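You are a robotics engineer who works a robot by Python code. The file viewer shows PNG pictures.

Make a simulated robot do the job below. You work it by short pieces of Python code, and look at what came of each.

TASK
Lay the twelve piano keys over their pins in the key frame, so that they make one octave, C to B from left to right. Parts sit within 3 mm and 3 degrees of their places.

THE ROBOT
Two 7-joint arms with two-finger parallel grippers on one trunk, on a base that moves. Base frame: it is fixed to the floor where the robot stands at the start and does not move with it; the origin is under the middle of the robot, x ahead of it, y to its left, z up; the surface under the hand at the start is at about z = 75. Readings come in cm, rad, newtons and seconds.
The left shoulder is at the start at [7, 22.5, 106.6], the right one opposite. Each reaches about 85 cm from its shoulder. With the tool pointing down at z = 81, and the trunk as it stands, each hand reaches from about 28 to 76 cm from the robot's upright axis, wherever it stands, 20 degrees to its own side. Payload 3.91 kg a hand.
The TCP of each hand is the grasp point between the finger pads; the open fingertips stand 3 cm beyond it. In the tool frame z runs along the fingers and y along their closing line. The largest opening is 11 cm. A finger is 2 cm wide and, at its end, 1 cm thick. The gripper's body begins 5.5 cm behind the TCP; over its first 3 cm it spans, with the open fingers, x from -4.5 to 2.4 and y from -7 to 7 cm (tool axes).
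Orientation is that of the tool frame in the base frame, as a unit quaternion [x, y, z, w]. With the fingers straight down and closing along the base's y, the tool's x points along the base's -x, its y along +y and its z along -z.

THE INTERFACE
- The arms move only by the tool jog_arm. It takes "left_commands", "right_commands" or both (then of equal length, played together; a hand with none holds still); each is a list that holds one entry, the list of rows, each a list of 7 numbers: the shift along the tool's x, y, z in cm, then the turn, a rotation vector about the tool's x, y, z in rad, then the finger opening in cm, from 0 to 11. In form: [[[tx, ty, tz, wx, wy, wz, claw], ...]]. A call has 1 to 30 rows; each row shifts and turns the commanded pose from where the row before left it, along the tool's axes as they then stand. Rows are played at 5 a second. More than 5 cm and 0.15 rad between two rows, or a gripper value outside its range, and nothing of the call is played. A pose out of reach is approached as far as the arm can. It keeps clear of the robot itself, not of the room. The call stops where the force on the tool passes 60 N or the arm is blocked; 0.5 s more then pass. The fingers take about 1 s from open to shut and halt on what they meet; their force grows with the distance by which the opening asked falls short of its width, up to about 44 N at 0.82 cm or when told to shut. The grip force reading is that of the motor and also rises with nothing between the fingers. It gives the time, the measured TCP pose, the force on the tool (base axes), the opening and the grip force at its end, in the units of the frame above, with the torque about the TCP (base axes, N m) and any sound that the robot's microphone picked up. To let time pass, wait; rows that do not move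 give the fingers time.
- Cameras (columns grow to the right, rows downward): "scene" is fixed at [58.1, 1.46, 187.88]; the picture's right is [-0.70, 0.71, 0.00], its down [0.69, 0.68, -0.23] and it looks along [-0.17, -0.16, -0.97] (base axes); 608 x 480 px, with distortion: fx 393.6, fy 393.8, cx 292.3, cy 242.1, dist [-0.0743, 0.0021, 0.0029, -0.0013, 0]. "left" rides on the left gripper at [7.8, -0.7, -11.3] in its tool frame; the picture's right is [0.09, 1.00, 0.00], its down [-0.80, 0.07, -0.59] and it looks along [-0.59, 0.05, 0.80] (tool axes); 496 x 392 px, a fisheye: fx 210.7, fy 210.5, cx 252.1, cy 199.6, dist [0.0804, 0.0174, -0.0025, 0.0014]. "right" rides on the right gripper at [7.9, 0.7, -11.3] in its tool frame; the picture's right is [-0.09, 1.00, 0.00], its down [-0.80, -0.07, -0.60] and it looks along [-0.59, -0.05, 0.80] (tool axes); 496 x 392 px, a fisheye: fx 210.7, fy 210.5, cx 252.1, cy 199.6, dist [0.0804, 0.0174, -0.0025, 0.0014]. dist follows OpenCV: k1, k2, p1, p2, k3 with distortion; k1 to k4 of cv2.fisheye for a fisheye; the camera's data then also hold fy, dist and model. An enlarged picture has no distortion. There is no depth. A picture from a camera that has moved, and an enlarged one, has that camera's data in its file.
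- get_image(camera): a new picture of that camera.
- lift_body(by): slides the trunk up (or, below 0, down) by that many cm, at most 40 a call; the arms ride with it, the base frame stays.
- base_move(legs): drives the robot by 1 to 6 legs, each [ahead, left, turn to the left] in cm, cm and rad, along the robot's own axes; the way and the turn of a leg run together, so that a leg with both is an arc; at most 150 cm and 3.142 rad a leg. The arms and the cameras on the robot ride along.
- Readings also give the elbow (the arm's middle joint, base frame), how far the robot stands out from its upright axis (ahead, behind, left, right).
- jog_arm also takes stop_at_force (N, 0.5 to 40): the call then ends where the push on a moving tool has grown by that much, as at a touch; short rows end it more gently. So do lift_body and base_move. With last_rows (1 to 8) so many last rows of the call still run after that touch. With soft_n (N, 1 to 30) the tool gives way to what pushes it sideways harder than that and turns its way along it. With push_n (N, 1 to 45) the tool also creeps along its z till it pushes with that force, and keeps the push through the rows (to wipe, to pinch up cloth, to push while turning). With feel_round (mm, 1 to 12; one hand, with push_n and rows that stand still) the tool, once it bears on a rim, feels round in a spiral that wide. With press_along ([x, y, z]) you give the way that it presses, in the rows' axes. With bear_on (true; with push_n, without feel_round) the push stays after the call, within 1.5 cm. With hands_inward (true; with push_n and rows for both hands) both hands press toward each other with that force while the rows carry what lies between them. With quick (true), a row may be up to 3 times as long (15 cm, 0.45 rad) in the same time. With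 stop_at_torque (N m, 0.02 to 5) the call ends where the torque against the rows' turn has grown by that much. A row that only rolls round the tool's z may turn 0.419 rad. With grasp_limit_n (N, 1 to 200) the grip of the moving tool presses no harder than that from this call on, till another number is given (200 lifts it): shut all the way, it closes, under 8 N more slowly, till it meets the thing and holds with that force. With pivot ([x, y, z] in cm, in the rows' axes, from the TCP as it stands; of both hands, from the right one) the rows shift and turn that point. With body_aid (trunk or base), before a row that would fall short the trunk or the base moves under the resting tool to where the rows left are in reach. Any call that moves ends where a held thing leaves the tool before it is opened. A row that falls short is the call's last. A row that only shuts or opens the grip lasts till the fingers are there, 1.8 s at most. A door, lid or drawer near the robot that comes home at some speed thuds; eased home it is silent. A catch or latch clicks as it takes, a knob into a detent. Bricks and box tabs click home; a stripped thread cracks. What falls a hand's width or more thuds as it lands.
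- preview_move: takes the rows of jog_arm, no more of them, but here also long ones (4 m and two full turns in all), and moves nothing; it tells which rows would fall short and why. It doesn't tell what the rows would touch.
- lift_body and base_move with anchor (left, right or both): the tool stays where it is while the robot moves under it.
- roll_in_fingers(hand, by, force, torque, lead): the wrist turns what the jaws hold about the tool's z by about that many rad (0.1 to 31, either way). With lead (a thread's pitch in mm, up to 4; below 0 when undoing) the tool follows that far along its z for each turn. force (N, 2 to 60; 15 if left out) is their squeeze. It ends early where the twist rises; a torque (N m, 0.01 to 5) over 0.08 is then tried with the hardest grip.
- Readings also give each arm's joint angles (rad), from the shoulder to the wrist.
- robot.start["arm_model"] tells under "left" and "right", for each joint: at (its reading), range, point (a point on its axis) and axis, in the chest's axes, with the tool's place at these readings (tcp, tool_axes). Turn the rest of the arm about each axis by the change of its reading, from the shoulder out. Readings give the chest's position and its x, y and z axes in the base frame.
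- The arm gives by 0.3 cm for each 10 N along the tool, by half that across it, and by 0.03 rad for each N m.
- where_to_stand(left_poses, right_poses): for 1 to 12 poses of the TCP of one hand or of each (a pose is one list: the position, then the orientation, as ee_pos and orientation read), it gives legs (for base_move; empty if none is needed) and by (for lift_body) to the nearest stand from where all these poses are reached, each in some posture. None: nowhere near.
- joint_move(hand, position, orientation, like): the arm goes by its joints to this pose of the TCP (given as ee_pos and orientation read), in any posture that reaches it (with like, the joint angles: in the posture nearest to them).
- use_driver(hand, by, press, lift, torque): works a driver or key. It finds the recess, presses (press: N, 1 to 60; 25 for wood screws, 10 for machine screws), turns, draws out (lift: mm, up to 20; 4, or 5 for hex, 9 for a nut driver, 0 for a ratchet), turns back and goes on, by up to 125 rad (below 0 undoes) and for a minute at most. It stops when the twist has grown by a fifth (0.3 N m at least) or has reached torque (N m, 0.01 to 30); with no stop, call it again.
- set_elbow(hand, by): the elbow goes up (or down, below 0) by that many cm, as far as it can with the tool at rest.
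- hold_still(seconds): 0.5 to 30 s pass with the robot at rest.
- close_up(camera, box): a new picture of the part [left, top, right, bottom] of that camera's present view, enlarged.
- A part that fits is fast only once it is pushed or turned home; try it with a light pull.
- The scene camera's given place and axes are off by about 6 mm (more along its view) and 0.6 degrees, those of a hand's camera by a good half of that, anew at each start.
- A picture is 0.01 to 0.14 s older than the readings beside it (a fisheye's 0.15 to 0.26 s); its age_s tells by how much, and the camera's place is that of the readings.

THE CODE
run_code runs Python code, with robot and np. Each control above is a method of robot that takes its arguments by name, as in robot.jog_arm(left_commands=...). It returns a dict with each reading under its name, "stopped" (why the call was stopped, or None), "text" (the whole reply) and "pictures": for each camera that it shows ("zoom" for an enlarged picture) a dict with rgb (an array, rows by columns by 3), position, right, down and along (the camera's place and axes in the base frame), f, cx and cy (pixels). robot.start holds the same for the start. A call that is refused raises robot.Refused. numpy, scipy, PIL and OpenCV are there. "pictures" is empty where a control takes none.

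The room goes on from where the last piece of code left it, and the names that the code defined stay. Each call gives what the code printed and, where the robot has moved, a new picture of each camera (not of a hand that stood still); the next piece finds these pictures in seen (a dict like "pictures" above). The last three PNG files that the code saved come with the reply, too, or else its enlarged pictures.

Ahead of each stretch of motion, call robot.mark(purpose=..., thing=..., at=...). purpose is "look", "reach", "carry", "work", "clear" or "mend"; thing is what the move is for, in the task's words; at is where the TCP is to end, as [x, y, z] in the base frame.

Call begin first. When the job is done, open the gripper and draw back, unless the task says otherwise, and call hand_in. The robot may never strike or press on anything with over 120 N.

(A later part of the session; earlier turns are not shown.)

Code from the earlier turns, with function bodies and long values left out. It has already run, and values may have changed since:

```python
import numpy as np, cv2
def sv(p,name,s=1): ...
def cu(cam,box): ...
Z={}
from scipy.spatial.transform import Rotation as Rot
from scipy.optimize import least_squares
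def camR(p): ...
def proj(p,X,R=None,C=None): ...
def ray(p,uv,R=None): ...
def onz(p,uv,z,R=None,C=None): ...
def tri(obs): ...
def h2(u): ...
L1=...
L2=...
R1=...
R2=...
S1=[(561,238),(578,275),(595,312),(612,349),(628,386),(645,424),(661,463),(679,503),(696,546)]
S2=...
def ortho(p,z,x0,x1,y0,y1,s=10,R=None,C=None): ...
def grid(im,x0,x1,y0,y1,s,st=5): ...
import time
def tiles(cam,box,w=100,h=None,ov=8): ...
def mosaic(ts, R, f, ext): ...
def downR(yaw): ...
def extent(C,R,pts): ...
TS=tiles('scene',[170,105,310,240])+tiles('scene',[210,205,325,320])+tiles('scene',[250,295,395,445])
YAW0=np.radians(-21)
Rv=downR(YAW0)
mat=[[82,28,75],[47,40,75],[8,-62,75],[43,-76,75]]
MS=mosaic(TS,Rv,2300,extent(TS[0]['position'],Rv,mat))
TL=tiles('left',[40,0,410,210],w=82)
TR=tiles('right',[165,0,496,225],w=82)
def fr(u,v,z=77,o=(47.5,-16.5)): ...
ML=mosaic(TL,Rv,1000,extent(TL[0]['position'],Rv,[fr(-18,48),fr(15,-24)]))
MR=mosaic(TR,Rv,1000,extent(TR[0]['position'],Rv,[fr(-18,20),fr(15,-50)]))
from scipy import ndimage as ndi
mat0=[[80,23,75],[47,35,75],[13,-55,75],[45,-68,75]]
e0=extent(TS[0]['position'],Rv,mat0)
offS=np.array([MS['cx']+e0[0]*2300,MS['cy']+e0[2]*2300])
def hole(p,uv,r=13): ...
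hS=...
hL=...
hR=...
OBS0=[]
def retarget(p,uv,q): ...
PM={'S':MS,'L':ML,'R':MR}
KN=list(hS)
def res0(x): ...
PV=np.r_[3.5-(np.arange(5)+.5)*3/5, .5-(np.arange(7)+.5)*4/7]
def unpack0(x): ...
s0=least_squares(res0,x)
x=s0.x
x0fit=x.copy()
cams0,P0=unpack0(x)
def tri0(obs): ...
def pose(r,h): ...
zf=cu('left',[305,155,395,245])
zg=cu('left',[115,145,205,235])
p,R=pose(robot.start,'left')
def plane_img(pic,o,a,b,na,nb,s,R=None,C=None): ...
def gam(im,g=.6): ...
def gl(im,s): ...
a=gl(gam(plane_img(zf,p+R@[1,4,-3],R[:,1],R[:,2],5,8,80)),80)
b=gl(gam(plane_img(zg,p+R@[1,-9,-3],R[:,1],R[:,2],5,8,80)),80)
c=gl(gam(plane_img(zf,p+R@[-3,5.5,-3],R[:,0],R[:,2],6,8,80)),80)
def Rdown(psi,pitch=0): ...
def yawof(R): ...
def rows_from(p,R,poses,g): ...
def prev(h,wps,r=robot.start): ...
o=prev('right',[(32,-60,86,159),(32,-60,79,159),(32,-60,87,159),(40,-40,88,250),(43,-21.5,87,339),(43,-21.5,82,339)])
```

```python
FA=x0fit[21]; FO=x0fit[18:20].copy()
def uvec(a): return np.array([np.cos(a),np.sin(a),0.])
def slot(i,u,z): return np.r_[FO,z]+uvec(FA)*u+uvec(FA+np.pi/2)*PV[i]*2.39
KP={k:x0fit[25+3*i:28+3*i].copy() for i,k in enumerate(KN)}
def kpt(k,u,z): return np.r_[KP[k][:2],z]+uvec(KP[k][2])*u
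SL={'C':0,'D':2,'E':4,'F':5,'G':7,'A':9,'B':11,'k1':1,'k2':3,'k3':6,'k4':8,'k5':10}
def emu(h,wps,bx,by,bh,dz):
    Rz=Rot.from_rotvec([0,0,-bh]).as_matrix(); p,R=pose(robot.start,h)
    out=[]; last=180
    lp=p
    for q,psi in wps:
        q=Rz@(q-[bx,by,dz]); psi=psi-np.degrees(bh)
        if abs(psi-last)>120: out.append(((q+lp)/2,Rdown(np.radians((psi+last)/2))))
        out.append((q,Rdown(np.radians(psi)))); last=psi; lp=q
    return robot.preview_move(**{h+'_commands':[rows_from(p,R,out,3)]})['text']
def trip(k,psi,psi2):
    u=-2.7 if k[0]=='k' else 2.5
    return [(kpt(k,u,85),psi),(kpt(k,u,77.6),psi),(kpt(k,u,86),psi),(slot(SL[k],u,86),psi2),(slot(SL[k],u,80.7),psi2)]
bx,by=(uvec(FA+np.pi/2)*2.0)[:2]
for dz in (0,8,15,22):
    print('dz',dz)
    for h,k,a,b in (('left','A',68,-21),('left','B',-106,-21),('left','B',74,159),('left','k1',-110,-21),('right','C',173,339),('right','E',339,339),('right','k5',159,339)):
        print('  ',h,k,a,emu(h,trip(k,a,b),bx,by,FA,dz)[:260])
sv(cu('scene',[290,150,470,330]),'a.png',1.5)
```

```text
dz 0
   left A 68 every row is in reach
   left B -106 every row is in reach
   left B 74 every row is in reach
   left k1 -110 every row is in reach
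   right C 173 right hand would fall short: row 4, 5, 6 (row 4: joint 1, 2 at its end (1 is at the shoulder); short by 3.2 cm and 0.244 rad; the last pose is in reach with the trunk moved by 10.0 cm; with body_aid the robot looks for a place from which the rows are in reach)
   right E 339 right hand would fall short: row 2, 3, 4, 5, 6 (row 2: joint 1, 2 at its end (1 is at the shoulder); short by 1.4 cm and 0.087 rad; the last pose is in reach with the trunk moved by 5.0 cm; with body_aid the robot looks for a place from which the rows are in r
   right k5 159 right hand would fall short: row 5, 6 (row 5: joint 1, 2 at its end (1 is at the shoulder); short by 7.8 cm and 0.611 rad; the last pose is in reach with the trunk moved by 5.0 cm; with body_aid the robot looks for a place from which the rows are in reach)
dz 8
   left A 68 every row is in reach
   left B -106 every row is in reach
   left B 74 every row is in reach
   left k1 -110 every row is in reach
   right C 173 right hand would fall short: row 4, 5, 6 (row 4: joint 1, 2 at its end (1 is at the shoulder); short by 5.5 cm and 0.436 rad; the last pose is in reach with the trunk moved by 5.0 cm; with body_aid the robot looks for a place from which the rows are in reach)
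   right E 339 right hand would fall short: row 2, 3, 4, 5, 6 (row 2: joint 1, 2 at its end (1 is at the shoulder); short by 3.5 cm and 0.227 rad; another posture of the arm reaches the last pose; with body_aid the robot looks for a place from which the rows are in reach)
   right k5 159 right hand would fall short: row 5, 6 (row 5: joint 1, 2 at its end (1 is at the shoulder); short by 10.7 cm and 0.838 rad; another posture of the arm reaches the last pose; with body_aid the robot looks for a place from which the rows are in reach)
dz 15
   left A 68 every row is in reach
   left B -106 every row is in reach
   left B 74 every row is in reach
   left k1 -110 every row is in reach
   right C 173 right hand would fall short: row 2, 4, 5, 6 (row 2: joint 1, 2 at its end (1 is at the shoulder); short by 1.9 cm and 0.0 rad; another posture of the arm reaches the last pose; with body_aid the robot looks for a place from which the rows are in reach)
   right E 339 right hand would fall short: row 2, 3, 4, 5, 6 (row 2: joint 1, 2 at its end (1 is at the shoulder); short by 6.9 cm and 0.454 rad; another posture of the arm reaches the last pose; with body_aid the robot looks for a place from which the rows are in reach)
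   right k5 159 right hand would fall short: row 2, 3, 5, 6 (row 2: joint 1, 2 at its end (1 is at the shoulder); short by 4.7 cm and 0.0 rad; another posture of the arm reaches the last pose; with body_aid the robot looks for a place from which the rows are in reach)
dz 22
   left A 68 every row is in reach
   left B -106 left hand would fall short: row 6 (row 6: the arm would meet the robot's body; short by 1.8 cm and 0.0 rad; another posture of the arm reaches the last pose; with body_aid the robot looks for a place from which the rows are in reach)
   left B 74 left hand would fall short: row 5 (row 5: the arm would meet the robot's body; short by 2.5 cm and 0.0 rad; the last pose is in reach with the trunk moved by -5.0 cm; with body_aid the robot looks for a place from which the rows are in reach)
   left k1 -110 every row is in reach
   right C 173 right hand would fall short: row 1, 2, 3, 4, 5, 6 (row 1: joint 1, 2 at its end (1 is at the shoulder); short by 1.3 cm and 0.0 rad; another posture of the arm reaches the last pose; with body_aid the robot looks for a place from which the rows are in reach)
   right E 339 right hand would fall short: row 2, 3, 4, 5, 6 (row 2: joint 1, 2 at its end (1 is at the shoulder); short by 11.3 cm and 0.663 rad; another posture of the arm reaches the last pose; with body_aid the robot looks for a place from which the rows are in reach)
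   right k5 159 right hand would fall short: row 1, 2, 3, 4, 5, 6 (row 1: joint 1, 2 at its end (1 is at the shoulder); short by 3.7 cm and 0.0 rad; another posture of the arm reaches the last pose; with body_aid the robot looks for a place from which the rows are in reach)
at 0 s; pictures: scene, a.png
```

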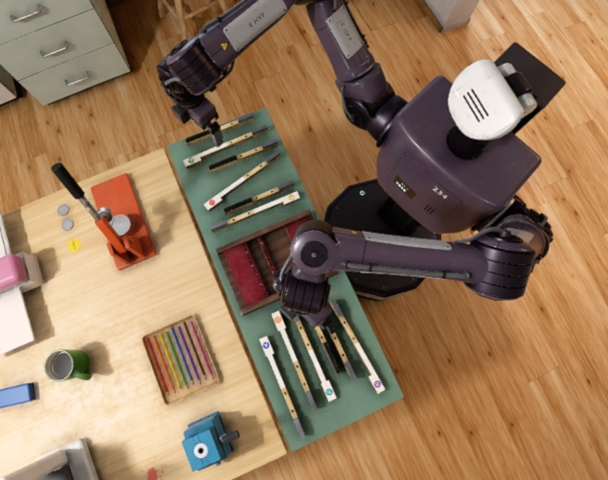

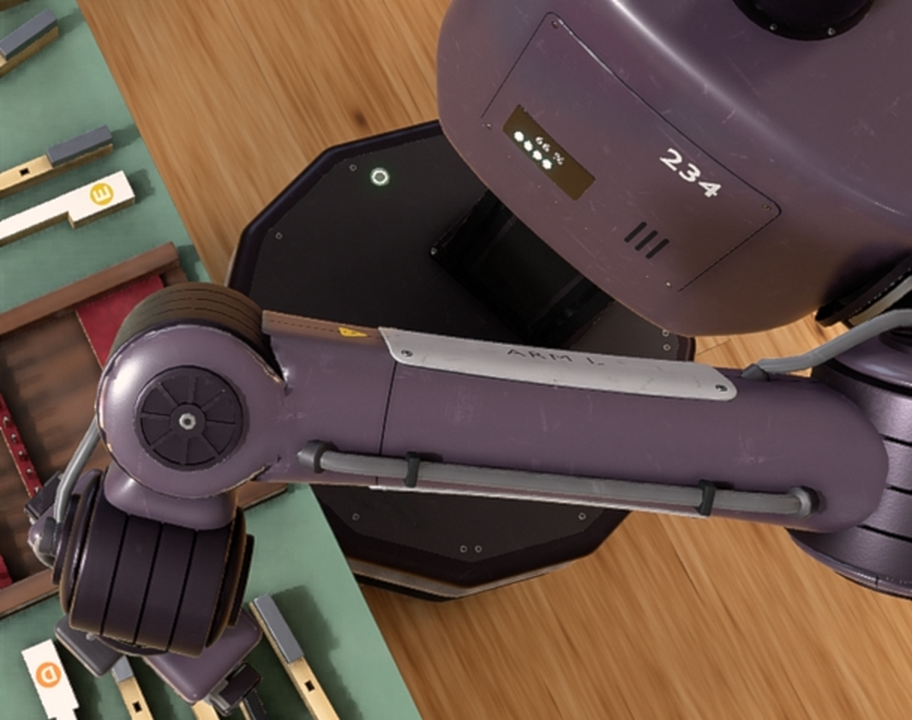

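```python
AM=robot.start['arm_model']
def fk(h,q,full=False):
    m=AM[h]; R=np.eye(3); t=np.zeros(3); pts=[]
    for i in range(7):
        a=np.array(m['axis'][i]); a=a/np.linalg.norm(a); p=np.array(m['point'][i])
        pts.append(R@p+t)
        Ri=cv2.Rodrigues(a*(q[i]-m['at'][i]))[0]; t=t+R@(p-Ri@p); R=R@Ri
    T=np.array(m['tool_axes']).T
    o=(R@np.array(m['tcp'])+t,R@T)
    return o+(np.array(pts),) if full else o
def ik(h,p,R,q0,w=.02):
    rg=np.array(AM[h]['range']); mid=rg.mean(1); hw=(rg[:,1]-rg[:,0])/2
    def f(q):
        a,B=fk(h,q); n=(q-mid)/hw
        return np.r_[(a-p),30*cv2.Rodrigues(R.T@B)[0].ravel(),w*10*(n**3)[:6]]
    s=least_squares(f,np.clip(q0,rg[:,0]+1e-3,rg[:,1]-1e-3),bounds=(rg[:,0],rg[:,1]),max_nfev=150)
    return s.x,np.linalg.norm(s.fun[:6])
def tochest(q,psi,bx,by,bh,dz):
    Rz=Rot.from_rotvec([0,0,-bh]).as_matrix()
    return Rz@(q-[bx,by,0])-[0.35,-.31,106.5+dz],Rdown(np.radians(psi)-bh)
for dz in (0,10,18,26):
    print('dz',dz)
    for h,k,a,b in (('left','A',68,-21),('left','B',-106,-21),('left','k1',-110,-21),('right','C',173,339),('right','E',339,339),('right','k5',159,339)):
        for n in (1,3):
            q,psi=trip(k,a,b)[n]; p,R=tochest(q,psi,bx,by,FA,dz)
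            best=None
            for j7 in (-2,0,2):
                q0=[1.7,.4,-1.5 if h=='left' else 1.5,1.2,-1.0,1.0,j7]
                for s3 in (1,-1):
                    q1=np.array(q0); q1[2]*=s3
                    qq,e=ik(h,p,R,q1)
                    if best is None or e<best[1]-1e-3: best=(qq,e)
            print('  ',h,k,n,best[0],round(best[1],3),fk(h,best[0],True)[2][3])
```

```text
dz 0
   left A 1 [ 1.813 -0.071  2.251  1.003  1.115  0.555  2.147] 0.001 [36.069 22.175  6.088]
   left A 3 [ 2.049 -0.133 -2.155  1.202 -1.126  0.673 -0.226] 0.003 [33.295 17.139 12.712]
   left B 1 [ 1.975  1.08  -2.139  2.162 -1.299  0.043 -2.019] 0.002 [21.391 48.414  5.148]
   left B 3 [ 2.037 -0.225 -2.17   1.105 -1.127  0.717 -0.218] 0.004 [32.887 14.446 12.076]
   left k1 1 [ 1.95   0.929 -2.153  1.86  -1.251  0.14  -2.236] 0.001 [24.936 45.779  6.138]
   left k1 3 [ 2.149  0.282 -2.133  1.716 -1.115  0.496 -0.18 ] 0.001 [31.682 29.491 15.183]
   right C 1 [ 1.952  1.014 -2.143  1.932 -1.274  0.104  2.201] 0.001 [ 23.043 -46.849   5.64 ]
   right C 3 [ 2.037 -0.216 -2.164  1.114 -1.125  0.711 -0.219] 0.004 [ 32.958 -14.206  12.188]
   right E 1 [ 1.887  0.493 -2.144  1.547 -1.158  0.292 -0.538] 0.001 [ 32.811 -34.983   7.666]
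   right E 3 [ 2.063 -0.03  -2.15   1.3   -1.122  0.631 -0.243] 0.002 [ 33.493 -19.675  13.365]
   right k5 1 [ 1.865  1.025 -2.147  1.272 -1.308  0.241  1.805] 0.002 [ 23.214 -47.033   4.102]
   right k5 3 [ 2.147  0.292 -2.131  1.721 -1.115  0.492 -0.186] 0.001 [ 31.658 -29.262  15.232]
dz 10
   left A 1 [ 1.54  -0.028  2.161  0.781  1.109  0.387  2.271] 0.0 [36.624 23.545 -1.941]
   left A 3 [ 1.774 -0.126 -2.099  1.113 -1.152  0.423 -0.296] 0.003 [35.753 17.265  5.093]
   left B 1 [ 1.498  1.066 -1.937  2.003 -1.194 -0.207 -2.149] 0.001 [22.689 48.081 -1.888]
   left B 3 [ 1.756 -0.221 -2.108  1.004 -1.165  0.458 -0.3  ] 0.004 [35.202 14.481  4.426]
   left k1 1 [ 1.55   0.921 -1.966  1.715 -1.169 -0.069 -2.341] 0.001 [26.234 45.499 -1.157]
   left k1 3 [ 1.865  0.289 -2.103  1.65  -1.108  0.25  -0.227] 0.001 [34.889 29.636  7.596]
   right C 1 [ 1.524  1.    -1.94   1.786 -1.176 -0.106  2.094] 0.001 [ 24.357 -46.518  -1.338]
   right C 3 [ 1.756 -0.213 -2.103  1.013 -1.163  0.454 -0.301] 0.004 [ 35.268 -14.234   4.533]
   right E 1 [ 1.575  0.486 -2.019  1.391 -1.131  0.085 -0.649] 0.001 [ 34.013 -34.686  -0.515]
   right E 3 [ 1.791 -0.022 -2.097  1.219 -1.137  0.389 -0.304] 0.002 [ 36.063 -19.866   5.78 ]
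   right k5 1 [ 1.484  0.991 -1.906  1.133 -1.182  0.128  1.745] 0.001 [ 24.537 -46.337  -2.   ]
   right k5 3 [ 1.862  0.298 -2.1    1.654 -1.108  0.246 -0.233] 0.001 [ 34.853 -29.407   7.642]
dz 18
   left A 1 [ 1.306  0.361 -2.163  0.432 -1.005  0.472  0.271] 0.006 [34.02  31.753 -8.514]
   left A 3 [ 1.527 -0.148 -2.026  0.933 -1.18   0.227 -0.435] 0.003 [35.978 16.525 -2.066]
   left B 1 [ 1.129  1.008 -1.736  1.813 -1.093 -0.349 -2.314] 0.001 [22.484 47.045 -7.849]
   left B 3 [ 1.503 -0.254 -2.036  0.798 -1.198  0.259 -0.453] 0.005 [35.102 13.457 -2.725]
   left k1 1 [ 1.234  0.865 -1.785  1.529 -1.093 -0.196 -2.483] 0.001 [26.281 44.29  -7.292]
   left k1 3 [ 1.614  0.284 -2.047  1.519 -1.112  0.068 -0.33 ] 0.001 [35.936 29.435  0.443]
   right C 1 [ 1.193  0.938 -1.752  1.602 -1.088 -0.23   1.953] 0.001 [ 24.496 -45.318  -7.247]
   right C 3 [ 1.504 -0.246 -2.031  0.809 -1.195  0.256 -0.453] 0.005 [ 35.181 -13.225  -2.627]
   right E 1 [ 1.312  0.44  -1.871  1.18  -1.105 -0.062 -0.811] 0.001 [ 33.536 -33.341  -7.514]
   right E 3 [ 1.549 -0.04  -2.027  1.057 -1.157  0.203 -0.428] 0.002 [ 36.522 -19.297  -1.329]
   right k5 1 [ 1.21   0.881 -1.729  0.915 -1.087  0.079  1.641] 0.001 [ 25.84  -44.174  -7.355]
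   right k5 3 [ 1.611  0.292 -2.044  1.523 -1.111  0.064 -0.336] 0.001 [ 35.891 -29.202   0.494]
dz 26
   left A 1 [ 1.089  0.21  -2.566  0.169 -0.588  0.775  0.65 ] 1.118 [ 32.116  27.881 -15.104]
   left A 3 [ 1.239 -0.23  -1.835  0.574 -1.205 -0.023 -0.728] 0.006 [33.701 14.001 -9.751]
   left B 1 [ 0.791  0.904 -1.503  1.57  -0.983 -0.449 -2.542] 0.001 [ 21.089  45.045 -14.044]
   left B 3 [ 1.294 -0.39  -2.193  0.48  -1.089  0.313 -0.543] 0.015 [32.446  9.814 -8.416]
   left k1 1 [ 0.939  0.758 -1.569  1.274 -1.01  -0.297 -2.692] 0.001 [ 25.372  41.878 -13.65 ]
   left k1 3 [ 1.342  0.266 -1.933  1.314 -1.112 -0.108 -0.506] 0.001 [35.166 28.792 -7.284]
   right C 1 [ 0.892  0.825 -1.538  1.352 -0.995 -0.324  1.748] 0.001 [ 23.707 -42.993 -13.442]
   right C 3 [ 1.291 -0.381 -2.165  0.482 -1.097  0.29  -0.56 ] 0.014 [32.534 -9.597 -8.435]
   right E 1 [ 1.025  0.333 -1.595  0.849 -1.071 -0.241 -1.112] 0.001 [ 31.463 -30.228 -14.885]
   right E 3 [ 1.27  -0.096 -1.856  0.76  -1.181 -0.024 -0.678] 0.003 [ 34.853 -17.512  -9.137]
   right k5 1 [ 1.036  0.647 -1.715  0.514 -0.964  0.175  1.523] 0.002 [ 28.155 -38.803 -12.854]
   right k5 3 [ 1.339  0.272 -1.929  1.318 -1.11  -0.11  -0.512] 0.001 [ 35.115 -28.55   -7.223]
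at 0 s; pictures: none, as the robot has not moved
```

```python
Rz=Rot.from_rotvec([0,0,FA]).as_matrix()
robot.mark(purpose='reach',thing='piano keys and key frame',at=[round(float(v),1) for v in Rz@np.array(robot.start['left_ee_pos'])+[.4,2,0]])
r=robot.base_move(legs=[[0,2.0,float(FA)]])
print(r['text']); print(r.keys())
for k,v in r['pictures'].items(): print(k,{a:b for a,b in v.items() if a in('position','right','down','along','age_s')})
```

```text
t: 1.6
left_ee_pos: [47.27, -18.45, 105.29]
left_orientation: [0.184, 0.983, 0.001, -0.001]
left_wrist_force: [0.3, 0.3, 0.3]
left_torque: [-0.03, 0.01, 0.03]
left_finger_gap: 10.99
left_finger_force: 0.0
left_joint angles: [2.423, -0.133, -2.152, 1.094, -1.463, 1.047, 2.588]
left_elbow: [32.06, 7.75, 127.95]
right_ee_pos: [18.25, -56.88, 103.67]
right_orientation: [0.184, 0.983, 0.001, 0.0]
right_wrist_force: [-0.1, 1.0, -0.3]
right_torque: [-0.03, 0.02, -0.02]
right_finger_gap: 11.01
right_finger_force: 0.0
right_joint angles: [0.037, 2.396, -0.033, 1.686, -1.464, 0.82, 1.703]
right_elbow: [-7.33, -41.16, 128.66]
trunk travel left (down, up): [-56.1, 37.9]
robot x, y, heading: [0.43, 2.01, -0.371]
stands out: [56.4, 26.5, 28.5, 55.3]
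chest position: [0.63, 1.7, 106.58]
chest axes: [[0.9323, -0.3616, -0.0039], [0.3616, 0.9323, 0.0017], [0.003, -0.003, 1.0]]
dict_keys(['stopped', 'text', 't', 'left_ee_pos', 'left_orientation', 'left_wrist_force', 'left_torque', 'left_finger_gap', 'left_finger_force', 'left_joint angles', 'left_elbow', 'right_ee_pos', 'right_orientation', 'right_wrist_force', 'right_torque', 'right_finger_gap', 'right_finger_force', 'right_joint angles', 'right_elbow', 'trunk travel left (down, up)', 'robot x, y, heading', 'stands out', 'chest position', 'chest axes', 'pictures'])
at 2 s; pictures: scene, right, left
```

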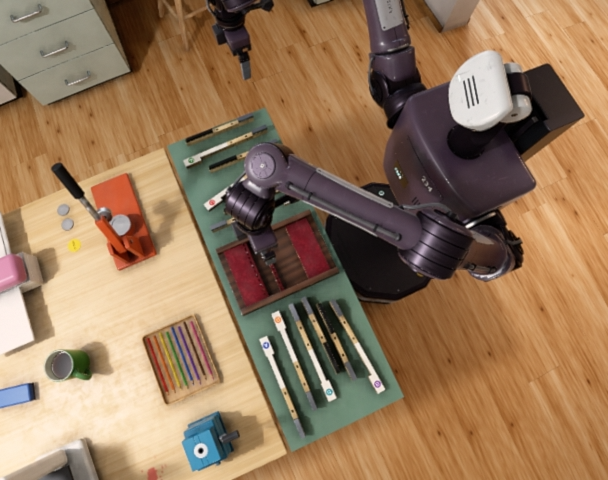

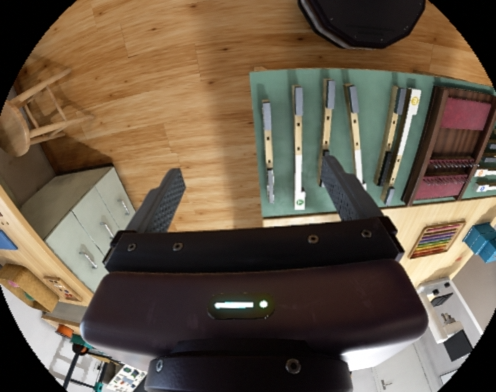

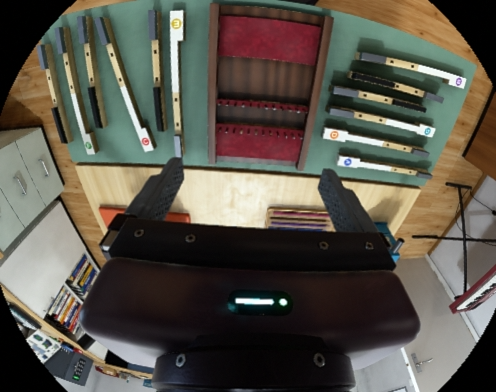

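```python
def he(r,h,pic):
    p,R=pose(r,h); return R.T@(pic['position']-p),Rot.from_matrix(R.T@camR(pic)).as_rotvec()
for h in ('left','right'):
    print(h,he(robot.start,h,robot.start['pictures'][h]))
    print(h,he(r,h,seen[h]))
    for i in range(2):
        g=robot.get_image(camera=h); 
        print([k for k in g.keys()][:6],g.get('t'),g['pictures'][h]['position'],g['pictures'][h]['along'],g.get(h+'_ee_pos'))
print(g['text'])
TL1=tiles('left',[35,10,450,185],w=82)
TR1=tiles('right',[250,70,496,215],w=82)
TS1=tiles('scene',[170,105,310,180])+tiles('scene',[210,205,345,320])+tiles('scene',[250,290,395,445])
ML1=mosaic(TL1,Rv,1000,extent(TL1[0]['position'],Rv,[fr(-18,46),fr(15,-50)]))
MR1=mosaic(TR1,Rv,1000,extent(TR1[0]['position'],Rv,[fr(-18,12),fr(15,-50)]))
MS1=mosaic(TS1,Rv,2300,extent(TS[0]['position'],Rv,mat))
sv(ML1,'a.png',.8);sv(MS1,'b.png',.9)
```

```text
left (array([  7.54,  -0.67, -11.18]), array([-0.514, -0.47 ,  1.429]))
left (array([  7.723,  -0.576, -11.423]), array([-0.514, -0.47 ,  1.428]))
['stopped', 'text', 'taken', 'pictures'] None [ 39.88 -16.22 116.73] [ 0.57  -0.163 -0.806] None
['stopped', 'text', 'taken', 'pictures'] None [ 39.88 -16.22 116.73] [ 0.57  -0.163 -0.806] None
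right (array([  7.814,   0.737, -11.243]), array([-0.484, -0.527,  1.593]))
right (array([  7.8  ,   0.902, -11.395]), array([-0.481, -0.525,  1.596]))
['stopped', 'text', 'taken', 'pictures'] None [ 11.3  -53.24 115.07] [ 0.533 -0.261 -0.805] None
['stopped', 'text', 'taken', 'pictures'] None [ 11.3  -53.24 115.07] [ 0.533 -0.261 -0.805] None
taken
at 2 s; pictures: a.png
```

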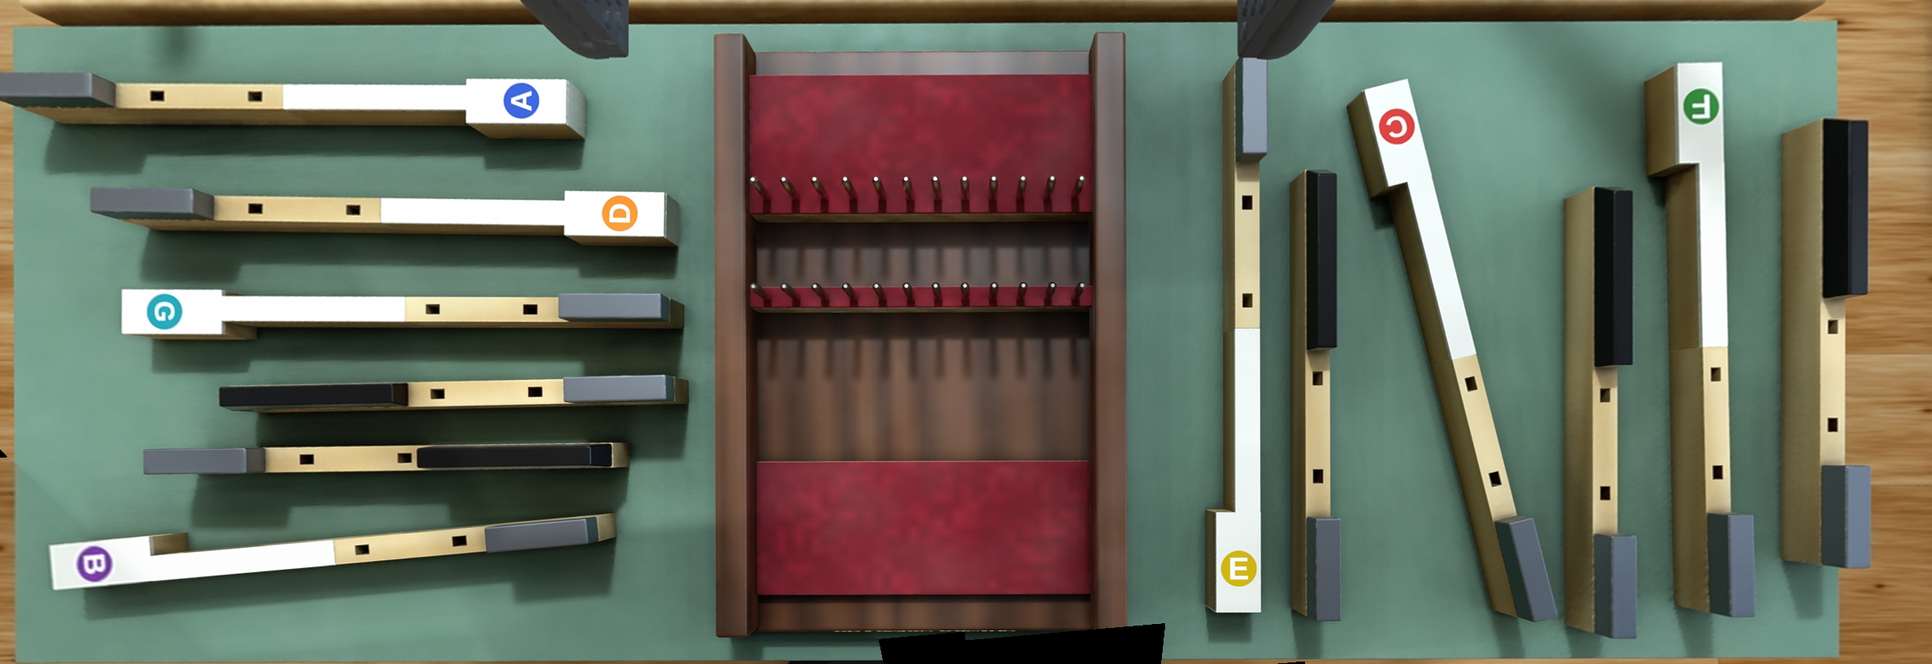

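```python
def patch(ts,R,C,o,a,b,na,nb,s):
    # resample the plane o + i*a + j*b (centred), from the best tiles; R,C = corrected camera pose
    ia=(np.arange(int(na*s)+1)/s-na/2); ib=(np.arange(int(nb*s)+1)/s-nb/2)
    X=o+a*ia[None,:,None]+b*ib[:,None,None]
    acc=np.zeros(X.shape,np.float32); ws=np.zeros(X.shape[:2],np.float32)
    front=((X-C)@R[:,2])>.5
    for t in ts:
        uv=proj(t,X,R,C).astype(np.float32); h,w=t['rgb'].shape[:2]
        wt=np.clip(np.minimum(np.minimum(uv[...,0],w-1-uv[...,0]),np.minimum(uv[...,1],h-1-uv[...,1]))-2,0,40)/40*front
        if wt.max()<=0: continue
        wt=(wt**2*(t['f']/1000)**4).astype(np.float32)
        acc+=cv2.remap(t['rgb'].astype(np.float32),uv[...,0],uv[...,1],cv2.INTER_CUBIC)*wt[...,None]; ws+=wt
    return np.clip(acc/np.maximum(ws,1e-12)[...,None],0,255),ws>0
def findhole(ts,R,C,o,a,b,rad=.7,show=None):
    # a: along the key, b: across; returns the 3D centre on that plane and a quality
    s=80; im,ok=patch(ts,R,C,o,a,b,2*rad+1.3,2*rad+1.1,s)
    g=np.log(im[...,:2].mean(-1)+25); g=cv2.GaussianBlur(g,(0,0),1.5)
    gx=cv2.Sobel(g,cv2.CV_32F,1,0,ksize=3)/8; gy=cv2.Sobel(g,cv2.CV_32F,0,1,ksize=3)/8
    ex=cv2.blur(gx,(1,31)); ey=cv2.blur(gy,(45,1)); A,Bh=28,20
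    sh=lambda m,dy,dx: np.roll(m,(-dy,-dx),(0,1))
    E=np.stack([-sh(ex,0,-A),sh(ex,0,A),-sh(ey,-Bh,0),sh(ey,Bh,0)])
    sc=np.prod(np.maximum(E,1e-4),0)**.25
    H,W=g.shape; m=np.zeros_like(sc); m[44:H-44,52:W-52]=1; sc=sc*m*cv2.erode(ok.astype(np.uint8),np.ones((60,76),np.uint8))
    j,i=np.unravel_index(sc.argmax(),sc.shape); q=sc.max()
    if q<=0: return None,0,None
    gl_=cv2.GaussianBlur(im[...,:2].mean(-1),(0,0),.8)
    def edge(pr,c,sg):
        d=np.maximum(sg*np.gradient(pr),0); k=np.arange(c-6,c+7); k0=k[d[k].argmax()]; k=np.arange(k0-4,k0+5); w=np.maximum(d[k]-.3*d[k0],0); return (k*w).sum()/max(w.sum(),1e-9)
    px=gl_[j-12:j+13].mean(0); py=gl_[:,i-18:i+19].mean(1)
    x0,x1,y0,y1=edge(px,i-A,-1),edge(px,i+A,1),edge(py,j-Bh,-1),edge(py,j+Bh,1)
    if show is not None:
        v=im.astype(np.uint8).copy(); cv2.rectangle(v,(int(round(x0)),int(round(y0))),(int(round(x1)),int(round(y1))),(0,255,0),1); show.append(v)
    X=o+a*((x0+x1)/2/s-(2*rad+1.3)/2)+b*((y0+y1)/2/s-(2*rad+1.1)/2)
    return X,q,np.array([x1-x0,y1-y0])/s
def findglint(ts,R,C,o,rad=.5):
    s=80; a=np.array([1.,0,0]); b=np.array([0,1.,0]); im,ok=patch(ts,R,C,o,a,b,2*rad,2*rad,s)
    if not ok.all(): return None,0
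    g=cv2.GaussianBlur(im[...,1:].mean(-1),(0,0),1.5); g=g-cv2.medianBlur(g.astype(np.uint8),31)
    j,i=np.unravel_index(g.argmax(),g.shape); lab,_=ndi.label(g>.6*g.max()); yy,xx=np.nonzero(lab==lab[j,i])
    return o+a*(xx.mean()/s-rad)+b*(yy.mean()/s-rad),g.max()
def nrm(v): return v/np.linalg.norm(v,axis=-1,keepdims=True)
V=[]
def newview(cam,ts,rd=None,cmd=None,name=''):
    v=dict(cam=cam,ts=ts,R0=camR(ts[0]),C0=np.array(ts[0]['position'],float),obs={},name=name,cmd=cmd,rd=None if rd is None else pose(rd,cam))
    v['R'],v['C']=v['R0'],v['C0']; return v
W_=dict(F=x0fit[18:22].copy(),W=x0fit[22],rows=x0fit[23],zk=x0fit[24],K={k:KP[k].copy() for k in KN},light=np.array([FA,.8]))
RP=.175
def wpt(w,k,C=None):
    if k[0]=='p':
        F=w['F']; X=np.array(F[:3])+uvec(F[3])*w['rows']*k[2]+uvec(F[3]+np.pi/2)*PV[k[1]]*w['W']   # centre of the round tip
        if C is not None:
            az,el=w['light']; X=X+RP*nrm(nrm(C-X)+np.r_[np.cos(el)*uvec(az)[:2],np.sin(el)])
        return X
    p=w['K'][k[0]]; return np.r_[p[:2],w['zk']]+uvec(p[2])*w['rows']*k[1]
W_['F'][2]-=.15
def detect(v,keys,pins=True,rad=.7,show=None,qmin=.03):
    for k in keys:
        for j in range(2):
            a=W_['K'][k][2]
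            X,q,sz=findhole(v['ts'],v['R'],v['C'],wpt(W_,(k,j)),uvec(a),uvec(a-np.pi/2),rad,show)
            v['obs'].pop((k,j),None)
            if X is not None and q>qmin and np.abs(sz-[.7,.5]).max()<.05: v['obs'][(k,j)]=nrm(v['R'].T@(X-v['C']))
    if pins:
        for i in range(12):
            for j in range(2):
                X,q=findglint(v['ts'],v['R'],v['C'],wpt(W_,('p',i,j),v['C']),min(rad,.5))
                v['obs'].pop(('p',i,j),None)
                if X is not None and q>50: v['obs'][('p',i,j)]=nrm(v['R'].T@(X-v['C']))
HE={}
for cam,n in (('scene','S'),('left','L'),('right','R')):
    ts={'S':TS,'L':TL,'R':TR}[n]; R0=camR(ts[0]); i='SLR'.index(n)
    HE[cam]=np.r_[R0.T@x0fit[6*i:6*i+3],R0.T@x0fit[6*i+3:6*i+6]]
def rv(w): return cv2.Rodrigues(np.asarray(w,float))[0]
def setpose(v,d): v['R']=v['R0']@rv(d[:3]); v['C']=v['C0']+v['R0']@d[3:]
for cam,ts,rd,nm in (('scene',TS,None,'S0'),('left',TL,robot.start,'L0'),('right',TR,robot.start,'R0'),('scene',TS1,None,'S1'),('left',TL1,r,'L1'),('right',TR1,r,'R1')):
    v=newview(cam,ts,rd,name=nm); setpose(v,HE[cam]); detect(v,KN,pins=nm!='R1'); V.append(v)
    print(nm,len([k for k in v['obs'] if k[0]!='p']),len([k for k in v['obs'] if k[0]=='p']),v['C0'])
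def ba(V,sp=.08,sr=.002,verbose=True,fixscale=None):
    global W_
    cams=['scene','left','right']; hv=[v for v in V if v['cam']!='scene']
    x=np.r_[np.concatenate([HE[c] for c in cams]),W_['F'],W_['W'],W_['rows'],W_['zk'],W_['light'],np.concatenate([W_['K'][k] for k in KN]),np.concatenate([v.get('d',np.zeros(6)) for v in hv])]
    def un(x):
        w=dict(F=x[18:22],W=x[22],rows=x[23],zk=x[24],light=x[25:27],K={k:x[27+3*i:30+3*i] for i,k in enumerate(KN)})
        n=63
        for v in V:
            d=x[6*cams.index(v['cam']):][:6]
            if v['cam']!='scene': v['d']=x[n:n+6]; d=d+v['d']; n+=6
            setpose(v,d)
        return w
    def f(x):
        w=un(x); out=[]
        for v in V:
            ks=list(v['obs'])
            if not ks: continue
            X=np.array([wpt(w,k,v['C']) for k in ks]); D=nrm((X-v['C'])@v['R']); O=np.array([v['obs'][k] for k in ks])
            dist=np.linalg.norm(X-v['C'],axis=1)
            e=(D-O)*dist[:,None]; v['err']=dict(zip(ks,np.linalg.norm(e,axis=1)))
            e=e/np.array([.02 if k[0]=='p' else .007 for k in ks])[:,None]
            n=np.linalg.norm(e,axis=1,keepdims=True)+1e-9
            out.append((e*np.sqrt(9*np.log1p(n**2/9))/n).ravel())
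        for i,s in enumerate((1,.55,.55)): out.append(x[6*i:6*i+6]/np.repeat([.006*s,.35*s],3))
        out.append((x[63:].reshape(-1,6)/np.repeat([sr,sp],3)).ravel())
        out.append((x[25:27]-[FA,.8])/.4)
        if fixscale: out.append([(x[23]-fixscale)/.001])
        return np.concatenate(out)
    s=least_squares(f,x,x_scale='jac',max_nfev=30); f(s.x); W_=un(s.x.copy())
    for i,c in enumerate(cams): HE[c]=s.x[6*i:6*i+6].copy()
    sd=np.sqrt(np.diag(np.linalg.pinv(s.jac.T@s.jac)))
    if verbose:
        for i,c in enumerate(cams): print(c,HE[c]*[1e3,1e3,1e3,1,1,1],'sd',sd[6*i:6*i+6]*[1e3,1e3,1e3,1,1,1])
        print('frame',s.x[18:27],'sd',sd[18:27])
        for v in V:
            e=np.array(list(v.get('err',{0:0}).values())); print(v['name'],len(e),'med %.3f max %.3f'%(np.median(e),e.max()),v.get('d',np.zeros(6))*[1e3,1e3,1e3,1,1,1])
t0=time.time(); ba(V); print(time.time()-t0)
```

```text
S0 22 23 [ 58.1    1.46 187.88]
L0 20 24 [ 43.52  -2.78 116.56]
R0 17 24 [ 30.08 -47.63 114.9 ]
S1 17 18 [ 58.1    1.46 187.88]
L1 24 24 [ 39.88 -16.22 116.73]
R1 12 0 [ 11.3  -53.24 115.07]
scene [-0.485  9.663 -6.236 -0.472  0.41   0.95 ] sd [0.621 1.066 2.008 0.165 0.146 0.252]
left [ 0.226 -0.656  0.981  0.012  0.161 -0.183] sd [1.347 1.677 1.897 0.124 0.125 0.136]
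right [-5.314 -1.715  0.347 -0.045  0.195  0.059] sd [1.4   1.672 1.903 0.152 0.134 0.136]
frame [ 47.693 -16.413  80.055  -0.366   2.364   4.922  76.699  -0.35   -0.218] sd [0.132 0.123 0.198 0.002 0.008 0.016 0.205 0.068 0.116]
S0 45 med 0.004 max 0.398 [0. 0. 0. 0. 0. 0.]
L0 44 med 0.007 max 0.021 [ 0.075 -0.361 -1.495  0.116  0.025 -0.089]
R0 41 med 0.007 max 0.083 [-0.547 -0.739 -1.186  0.055  0.135 -0.024]
S1 35 med 0.004 max 0.530 [0. 0. 0. 0. 0. 0.]
L1 48 med 0.009 max 0.029 [ 0.008  0.125  1.853 -0.114  0.002  0.057]
R1 12 med 0.004 max 0.006 [-1.405  0.111  1.311 -0.063 -0.102  0.034]
7.587846755981445
at 2 s; pictures: none, as the robot has not moved
```

```python
def ramp(t,a,b,e=.5):
    # 0..1 over [a,b]; speed eases in and out over the share e at each end
    x=np.clip((np.asarray(t,float)-a)/(b-a),0,1); g=np.linspace(0,1,401)
    vv=np.sin(np.pi/2*np.clip(np.minimum(g,1-g)/e,0,1)); c=np.r_[0,np.cumsum((vv[1:]+vv[:-1])/2)]
    return np.interp(x,g,c/c[-1])
CMD={}; PSI={}; GAP={'left':11.,'right':11.}; LOG=[]
def arc(h,q,psi,ztop=None,gap=None,up=0,down=0,pitch=0,vmax=3.6,Rend=None,via=None,ov=3):
    # one flowing path: rise (up rows first), travel and turn, sink (down rows last)
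    p,R=CMD[h]; q=np.array(q,float); dpsi=psi-PSI[h]; gap=GAP[h] if gap is None else gap
    Re=Rdown(psi,pitch) if Rend is None else Rend
    E0=Rot.from_matrix(Rdown(PSI[h]).T@R).as_rotvec(); E1=Rot.from_matrix(Rdown(psi).T@Re).as_rotvec()
    for m in range(3,60):
        n=m+up+down; t=np.arange(1,n+1)
        s=ramp(t,up,up+m,.4); sy=ramp(t,up,up+m,min(.5,2.5/m))
        xy=p[:2]+s[:,None]*(q-p)[:2]
        if via is not None: xy=xy+(4*s*(1-s))[:,None]*np.array(via)[:2]
        if ztop is None: z=p[2]+(q[2]-p[2])*ramp(t,0,n,.4)
        else: z=p[2]+(ztop-p[2])*ramp(t,0,up+ov)+(q[2]-ztop)*ramp(t,n-down-ov-1,n)
        Rs=[Rdown(PSI[h]+a*dpsi)@rv(E0+(E1-E0)*a) for a in sy]
        g=GAP[h]+(gap-GAP[h])*ramp(t,up,up+max(1,min(m*.7,abs(gap-GAP[h])/.9)),.05)
        rows=rows_from(p,R,list(zip(np.c_[xy,z],Rs)),g); A=np.array(rows)
        if np.linalg.norm(A[:,:3],axis=1).max()<=vmax and np.linalg.norm(A[:,3:6],axis=1).max()<=.147: break
    return dict(h=h,rows=rows,end=(q,Re),psi=psi,gap=gap)
def play(pl,**kw):
    h=pl['h']; rows=pl['rows']; assert len(rows)<=30,len(rows)
    pv=robot.preview_move(**{h+'_commands':[rows]})['text']
    if 'every row' not in pv: raise RuntimeError(pv)
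    r=robot.jog_arm(**{h+'_commands':[rows]},**kw)
    CMD[h]=pl['end']; PSI[h]=pl['psi']; GAP[h]=pl['gap']; RD[h]=r
    rep(h,r,len(rows)); LOG.append((h,CMD[h],r)); return r
def rep(h,r,n=0):
    p,R=pose(r,h); q,Q=CMD[h]
    print(h,'rows',n,'t',r['t'],'stopped',r['stopped'],'pos',p,'off',p-q,'rot mrad',1e3*Rot.from_matrix(Q.T@R).as_rotvec(),'\n   F',r[h+'_wrist_force'],'T',r[h+'_torque'],'gap',r[h+'_finger_gap'],r[h+'_finger_force'],'q',r[h+'_joint angles'],'chest z',r['chest position'][2])
    ex={k:v for k,v in r.items() if k not in robot.start}
    if ex: print('   ',ex)
def mark(purpose,thing,q): robot.mark(purpose=purpose,thing=thing,at=[round(float(v),1) for v in q])
RD={'left':r,'right':r}
MT={'left':np.array([7.75,-.7,-11.3]),'right':np.array([7.85,.7,-11.3])}
for h,v in (('left',V[4]),('right',V[5])):
    p,R=pose(r,h); CMD[h]=((p+v['C0']-R@MT[h])/2,R); PSI[h]=yawof(R)%(2*np.pi)
def kpt(k,u,z): return np.r_[W_['K'][k][:2],z]+uvec(W_['K'][k][2])*u
q=kpt('D',2.45,W_['zk']+3+2.0)
pl=arc('left',q,W_['K']['D'][2],gap=2.7,down=1,vmax=4.2)
mark('reach','piano key D',q)
r=play(pl)
```

```text
left rows 15 t 5.8 stopped None pos [63.29 10.89 81.8 ] off [-0.007 -0.035  0.101] rot mrad [-3.317 -2.238 -2.402] 
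   F [0.5, -1.0, -0.1] T [0.04, -0.01, -0.01] gap 2.77 0.0 q [2.03, 0.728, -2.267, 1.44, -1.23, 0.382, 0.649] chest z 106.47
    {"left joints allow a turn about the tool's z of": [3.665, -2.443]}
at 6 s; pictures: scene, left
```

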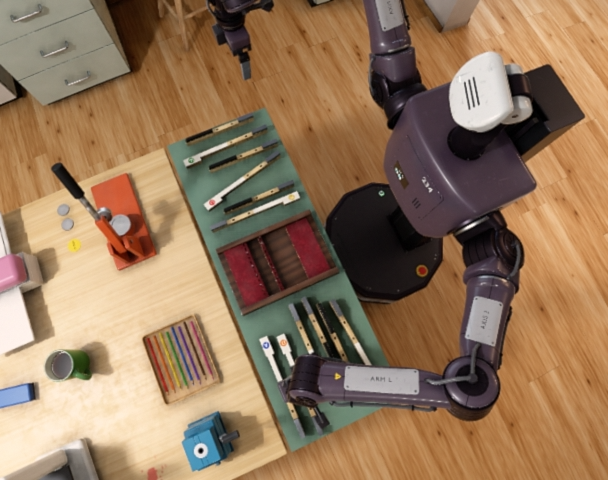

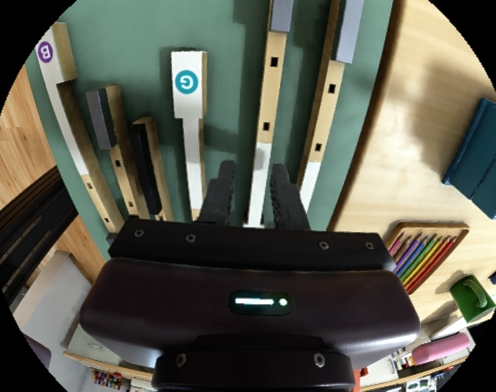

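```python
print(r['text'])
print(np.array(pl['rows']))
TS2=tiles('scene',[210,205,345,320])+tiles('scene',[250,290,395,445])
MS2=mosaic(TS2,Rv,2300,extent(TS[0]['position'],Rv,mat))
sv(np.vstack([MS1['rgb'][:,:1400],MS2['rgb'][:,:1400]]),'a.png')
sv(np.hstack([r['pictures']['left']['rgb'],seen['left']['rgb']]) if 'left' in r['pictures'] else seen['left']['rgb'],'b.png',2)
```

```text
t: 5.8
left_ee_pos: [63.29, 10.89, 81.8]
left_orientation: [0.828, 0.56, 0.0, 0.002]
left_wrist_force: [0.5, -1.0, -0.1]
left_torque: [0.04, -0.01, -0.01]
left_finger_gap: 2.77
left_finger_force: 0.0
left_joint angles: [2.03, 0.728, -2.267, 1.44, -1.23, 0.382, 0.649]
left_elbow: [41.91, 30.11, 115.52]
right_ee_pos: [18.2, -56.83, 103.87]
right_orientation: [0.184, 0.983, 0.001, 0.0]
right_wrist_force: [0.5, 0.2, -0.3]
right_torque: [-0.01, 0.0, 0.02]
right_finger_gap: 11.01
right_finger_force: 0.1
right_joint angles: [0.037, 2.395, -0.037, 1.684, -1.464, 0.819, 1.698]
right_elbow: [-7.33, -41.16, 128.66]
left joints allow a turn about the tool's z of: [3.665, -2.443]
trunk travel left (down, up): [-56.1, 37.9]
robot x, y, heading: [0.43, 2.02, -0.371]
stands out: [60.9, 26.5, 49.2, 55.3]
chest position: [0.74, 1.77, 106.47]
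chest axes: [[0.9324, -0.3615, -0.0036], [0.3615, 0.9324, 0.0006], [0.0032, -0.0018, 1.0]]
[[-0.061  0.464  0.29  -0.    -0.     0.04  10.223]
 [-0.125  1.362  0.85  -0.    -0.     0.103  9.289]
 [ 0.027  2.161  1.353 -0.    -0.     0.129  8.355]
 [ 0.393  2.757  1.763 -0.    -0.     0.13   7.421]
 [ 0.857  3.073  2.053 -0.    -0.     0.13   6.487]
 [ 1.312  3.083  2.203 -0.    -0.     0.13   5.553]
 [ 1.706  2.895  2.228 -0.    -0.     0.13   4.619]
 [ 2.068  2.649  2.228 -0.    -0.     0.13   3.685]
 [ 2.388  2.352  2.227  0.    -0.     0.13   2.775]
 [ 2.546  1.926  2.201  0.    -0.     0.13   2.7  ]
 [ 2.421  1.378  2.05   0.    -0.     0.13   2.7  ]
 [ 2.002  0.817  1.76   0.    -0.     0.129  2.7  ]
 [ 1.323  0.35   1.35   0.    -0.     0.103  2.7  ]
 [ 0.463  0.072  0.848  0.    -0.     0.04   2.7  ]
 [ 0.     0.     0.289  0.     0.     0.     2.7  ]]
at 6 s; pictures: a.png, b.png
```

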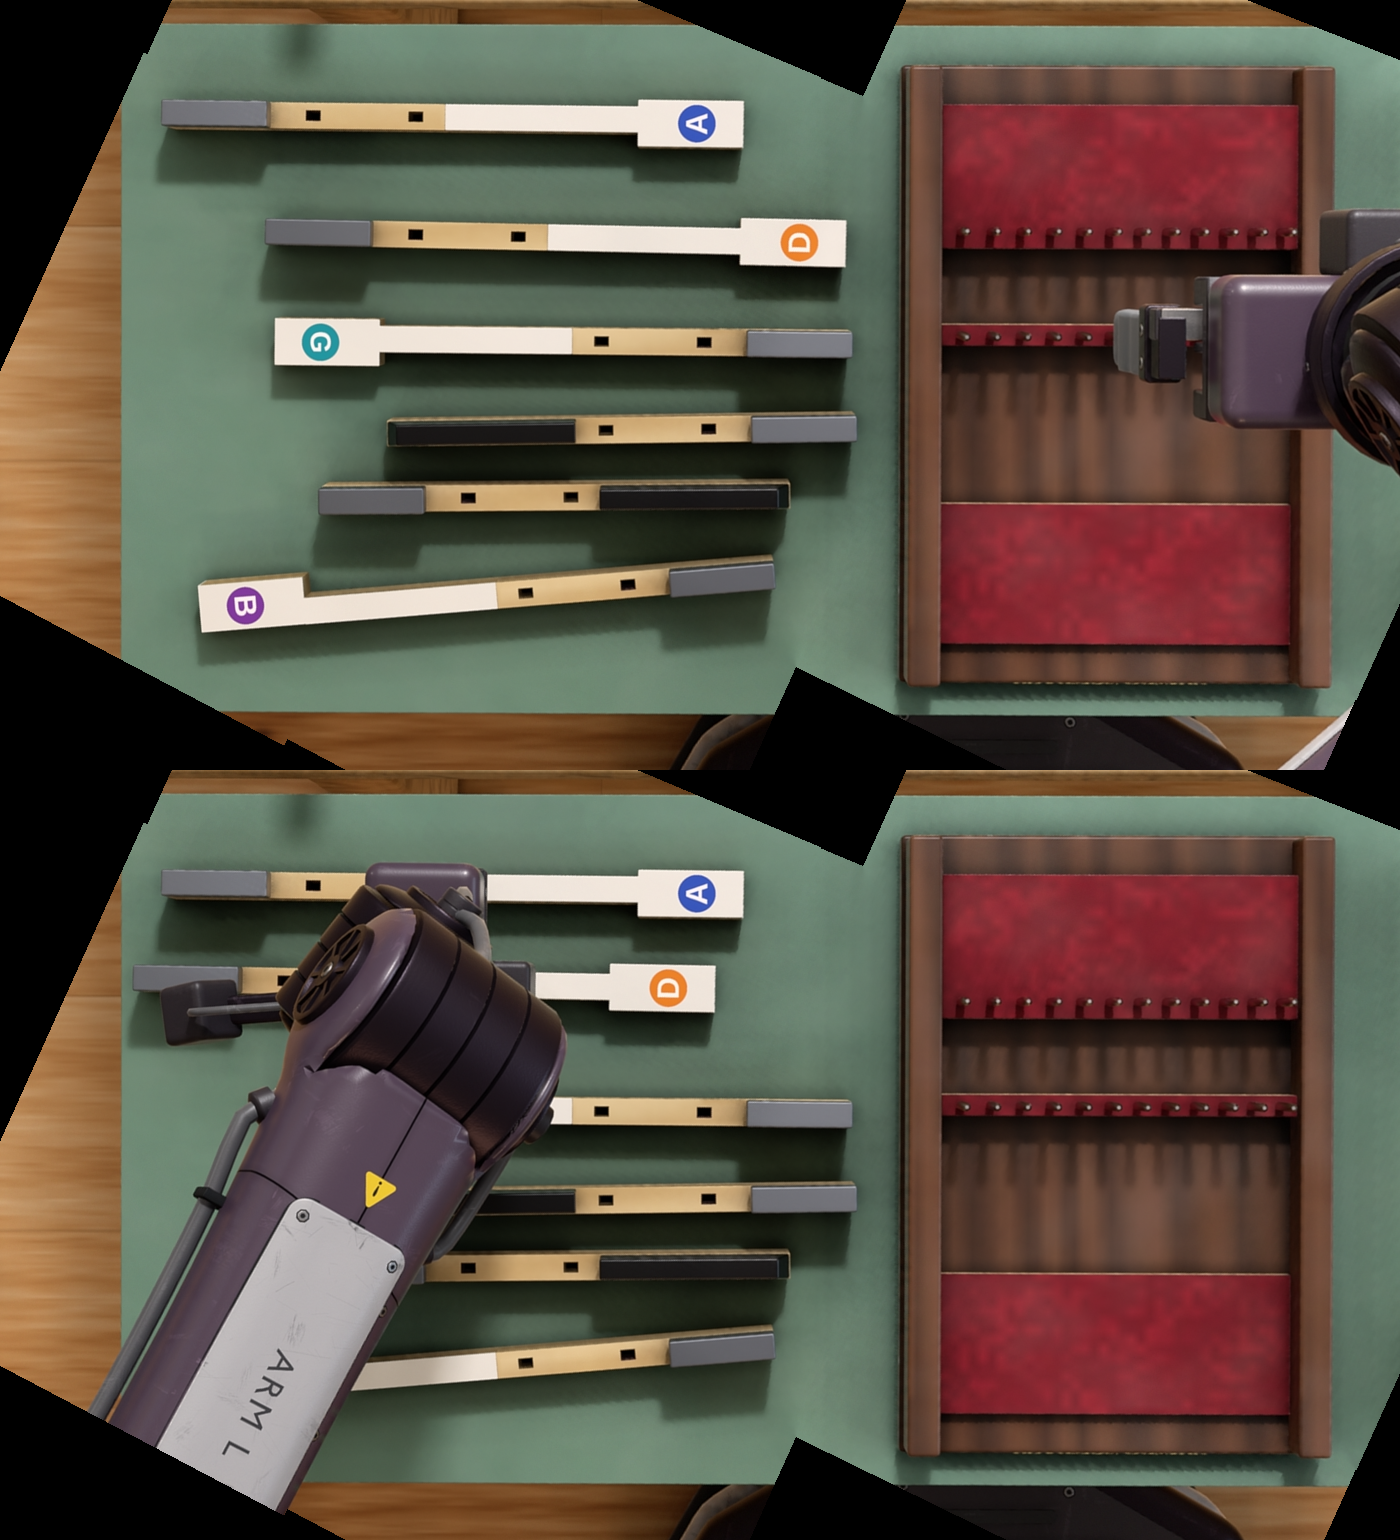

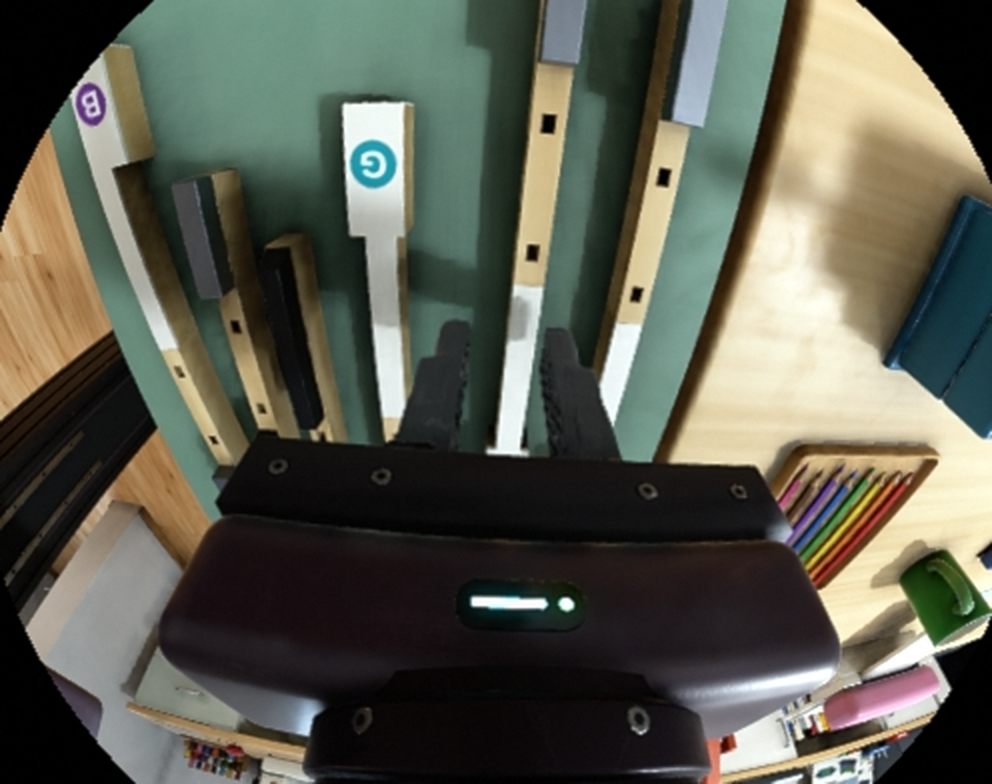

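```python
ts=tiles('left',[70,25,345,225],w=82)
v=newview('left',ts,r,CMD['left'],'L2'); setpose(v,HE['left'])
sh=[]; detect(v,['A','G','k1','k2','B'],pins=False,show=sh); print(v['obs'].keys()); V.append(v)
vs=newview('scene',TS2,name='S2'); setpose(vs,HE['scene']); detect(vs,['A','G','k1','k2','B'],rad=.3); V.append(vs)
for u in V:
    for k,e in u.get('err',{}).items():
        if e>.07: u['obs'].pop(k,None)
ba(V)
def locate(v,k,guess,rad=.7,show=None,z=None):
    out=[]
    for j in range(2):
        o=np.r_[guess[:2],W_['zk'] if z is None else z]+uvec(guess[2])*W_['rows']*j
        out.append(findhole(v['ts'],v['R'],v['C'],o,uvec(guess[2]),uvec(guess[2]-np.pi/2),rad,show))
    return out
g=onz(seen['left'],[(266,126),(274,62)],W_['zk'],v['R'],v['C']); d=g[1]-g[0]
o=locate(v,'D',np.r_[g[0,:2],np.arctan2(d[1],d[0])],show=sh); print(o,np.linalg.norm(o[1][0]-o[0][0]))
sv(np.vstack([np.hstack(sh[i:i+4]+[sh[0]*0]*(4-len(sh[i:i+4]))) for i in range(0,len(sh),4)]),'a.png')
sv(gam(cu('left',[205,130,305,230])['rgb']),'b.png',2)
```

```text
dict_keys([('A', 0), ('A', 1)])
scene [-0.275  9.789 -6.767 -0.336  0.172  1.411] sd [0.606 1.027 1.693 0.12  0.095 0.182]
left [ 0.522 -0.253  0.489 -0.066 -0.015 -0.367] sd [1.326 1.529 1.75  0.069 0.102 0.112]
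right [-5.305 -1.455  0.014  0.097  0.131 -0.083] sd [1.4   1.579 1.756 0.126 0.126 0.126]
frame [ 47.401 -16.441  80.366  -0.366   2.348   4.89   77.032  -0.353  -0.206] sd [0.065 0.065 0.158 0.002 0.005 0.01  0.161 0.067 0.116]
S0 43 med 0.003 max 0.013 [0. 0. 0. 0. 0. 0.]
L0 44 med 0.007 max 0.021 [-0.124 -0.453 -1.375  0.096  0.02  -0.126]
R0 40 med 0.007 max 0.070 [-0.488 -0.726 -1.262  0.066  0.109 -0.053]
S1 34 med 0.004 max 0.010 [0. 0. 0. 0. 0. 0.]
L1 48 med 0.009 max 0.029 [-0.276 -0.031  1.927 -0.133  0.041  0.053]
R1 12 med 0.004 max 0.006 [-1.46   0.192  1.265 -0.049 -0.086  0.039]
L2 2 med 0.001 max 0.002 [ 0.585  0.392 -0.374  0.025 -0.064  0.01 ]
S2 33 med 0.003 max 0.008 [0. 0. 0. 0. 0. 0.]
[(array([65.241, 13.884, 77.032]), np.float32(0.3040243), array([0.707, 0.501])), (array([67.067, 18.43 , 77.032]), np.float32(0.36527917), array([0.714, 0.512]))] 4.898484659969887
at 6 s; pictures: a.png, b.png
```

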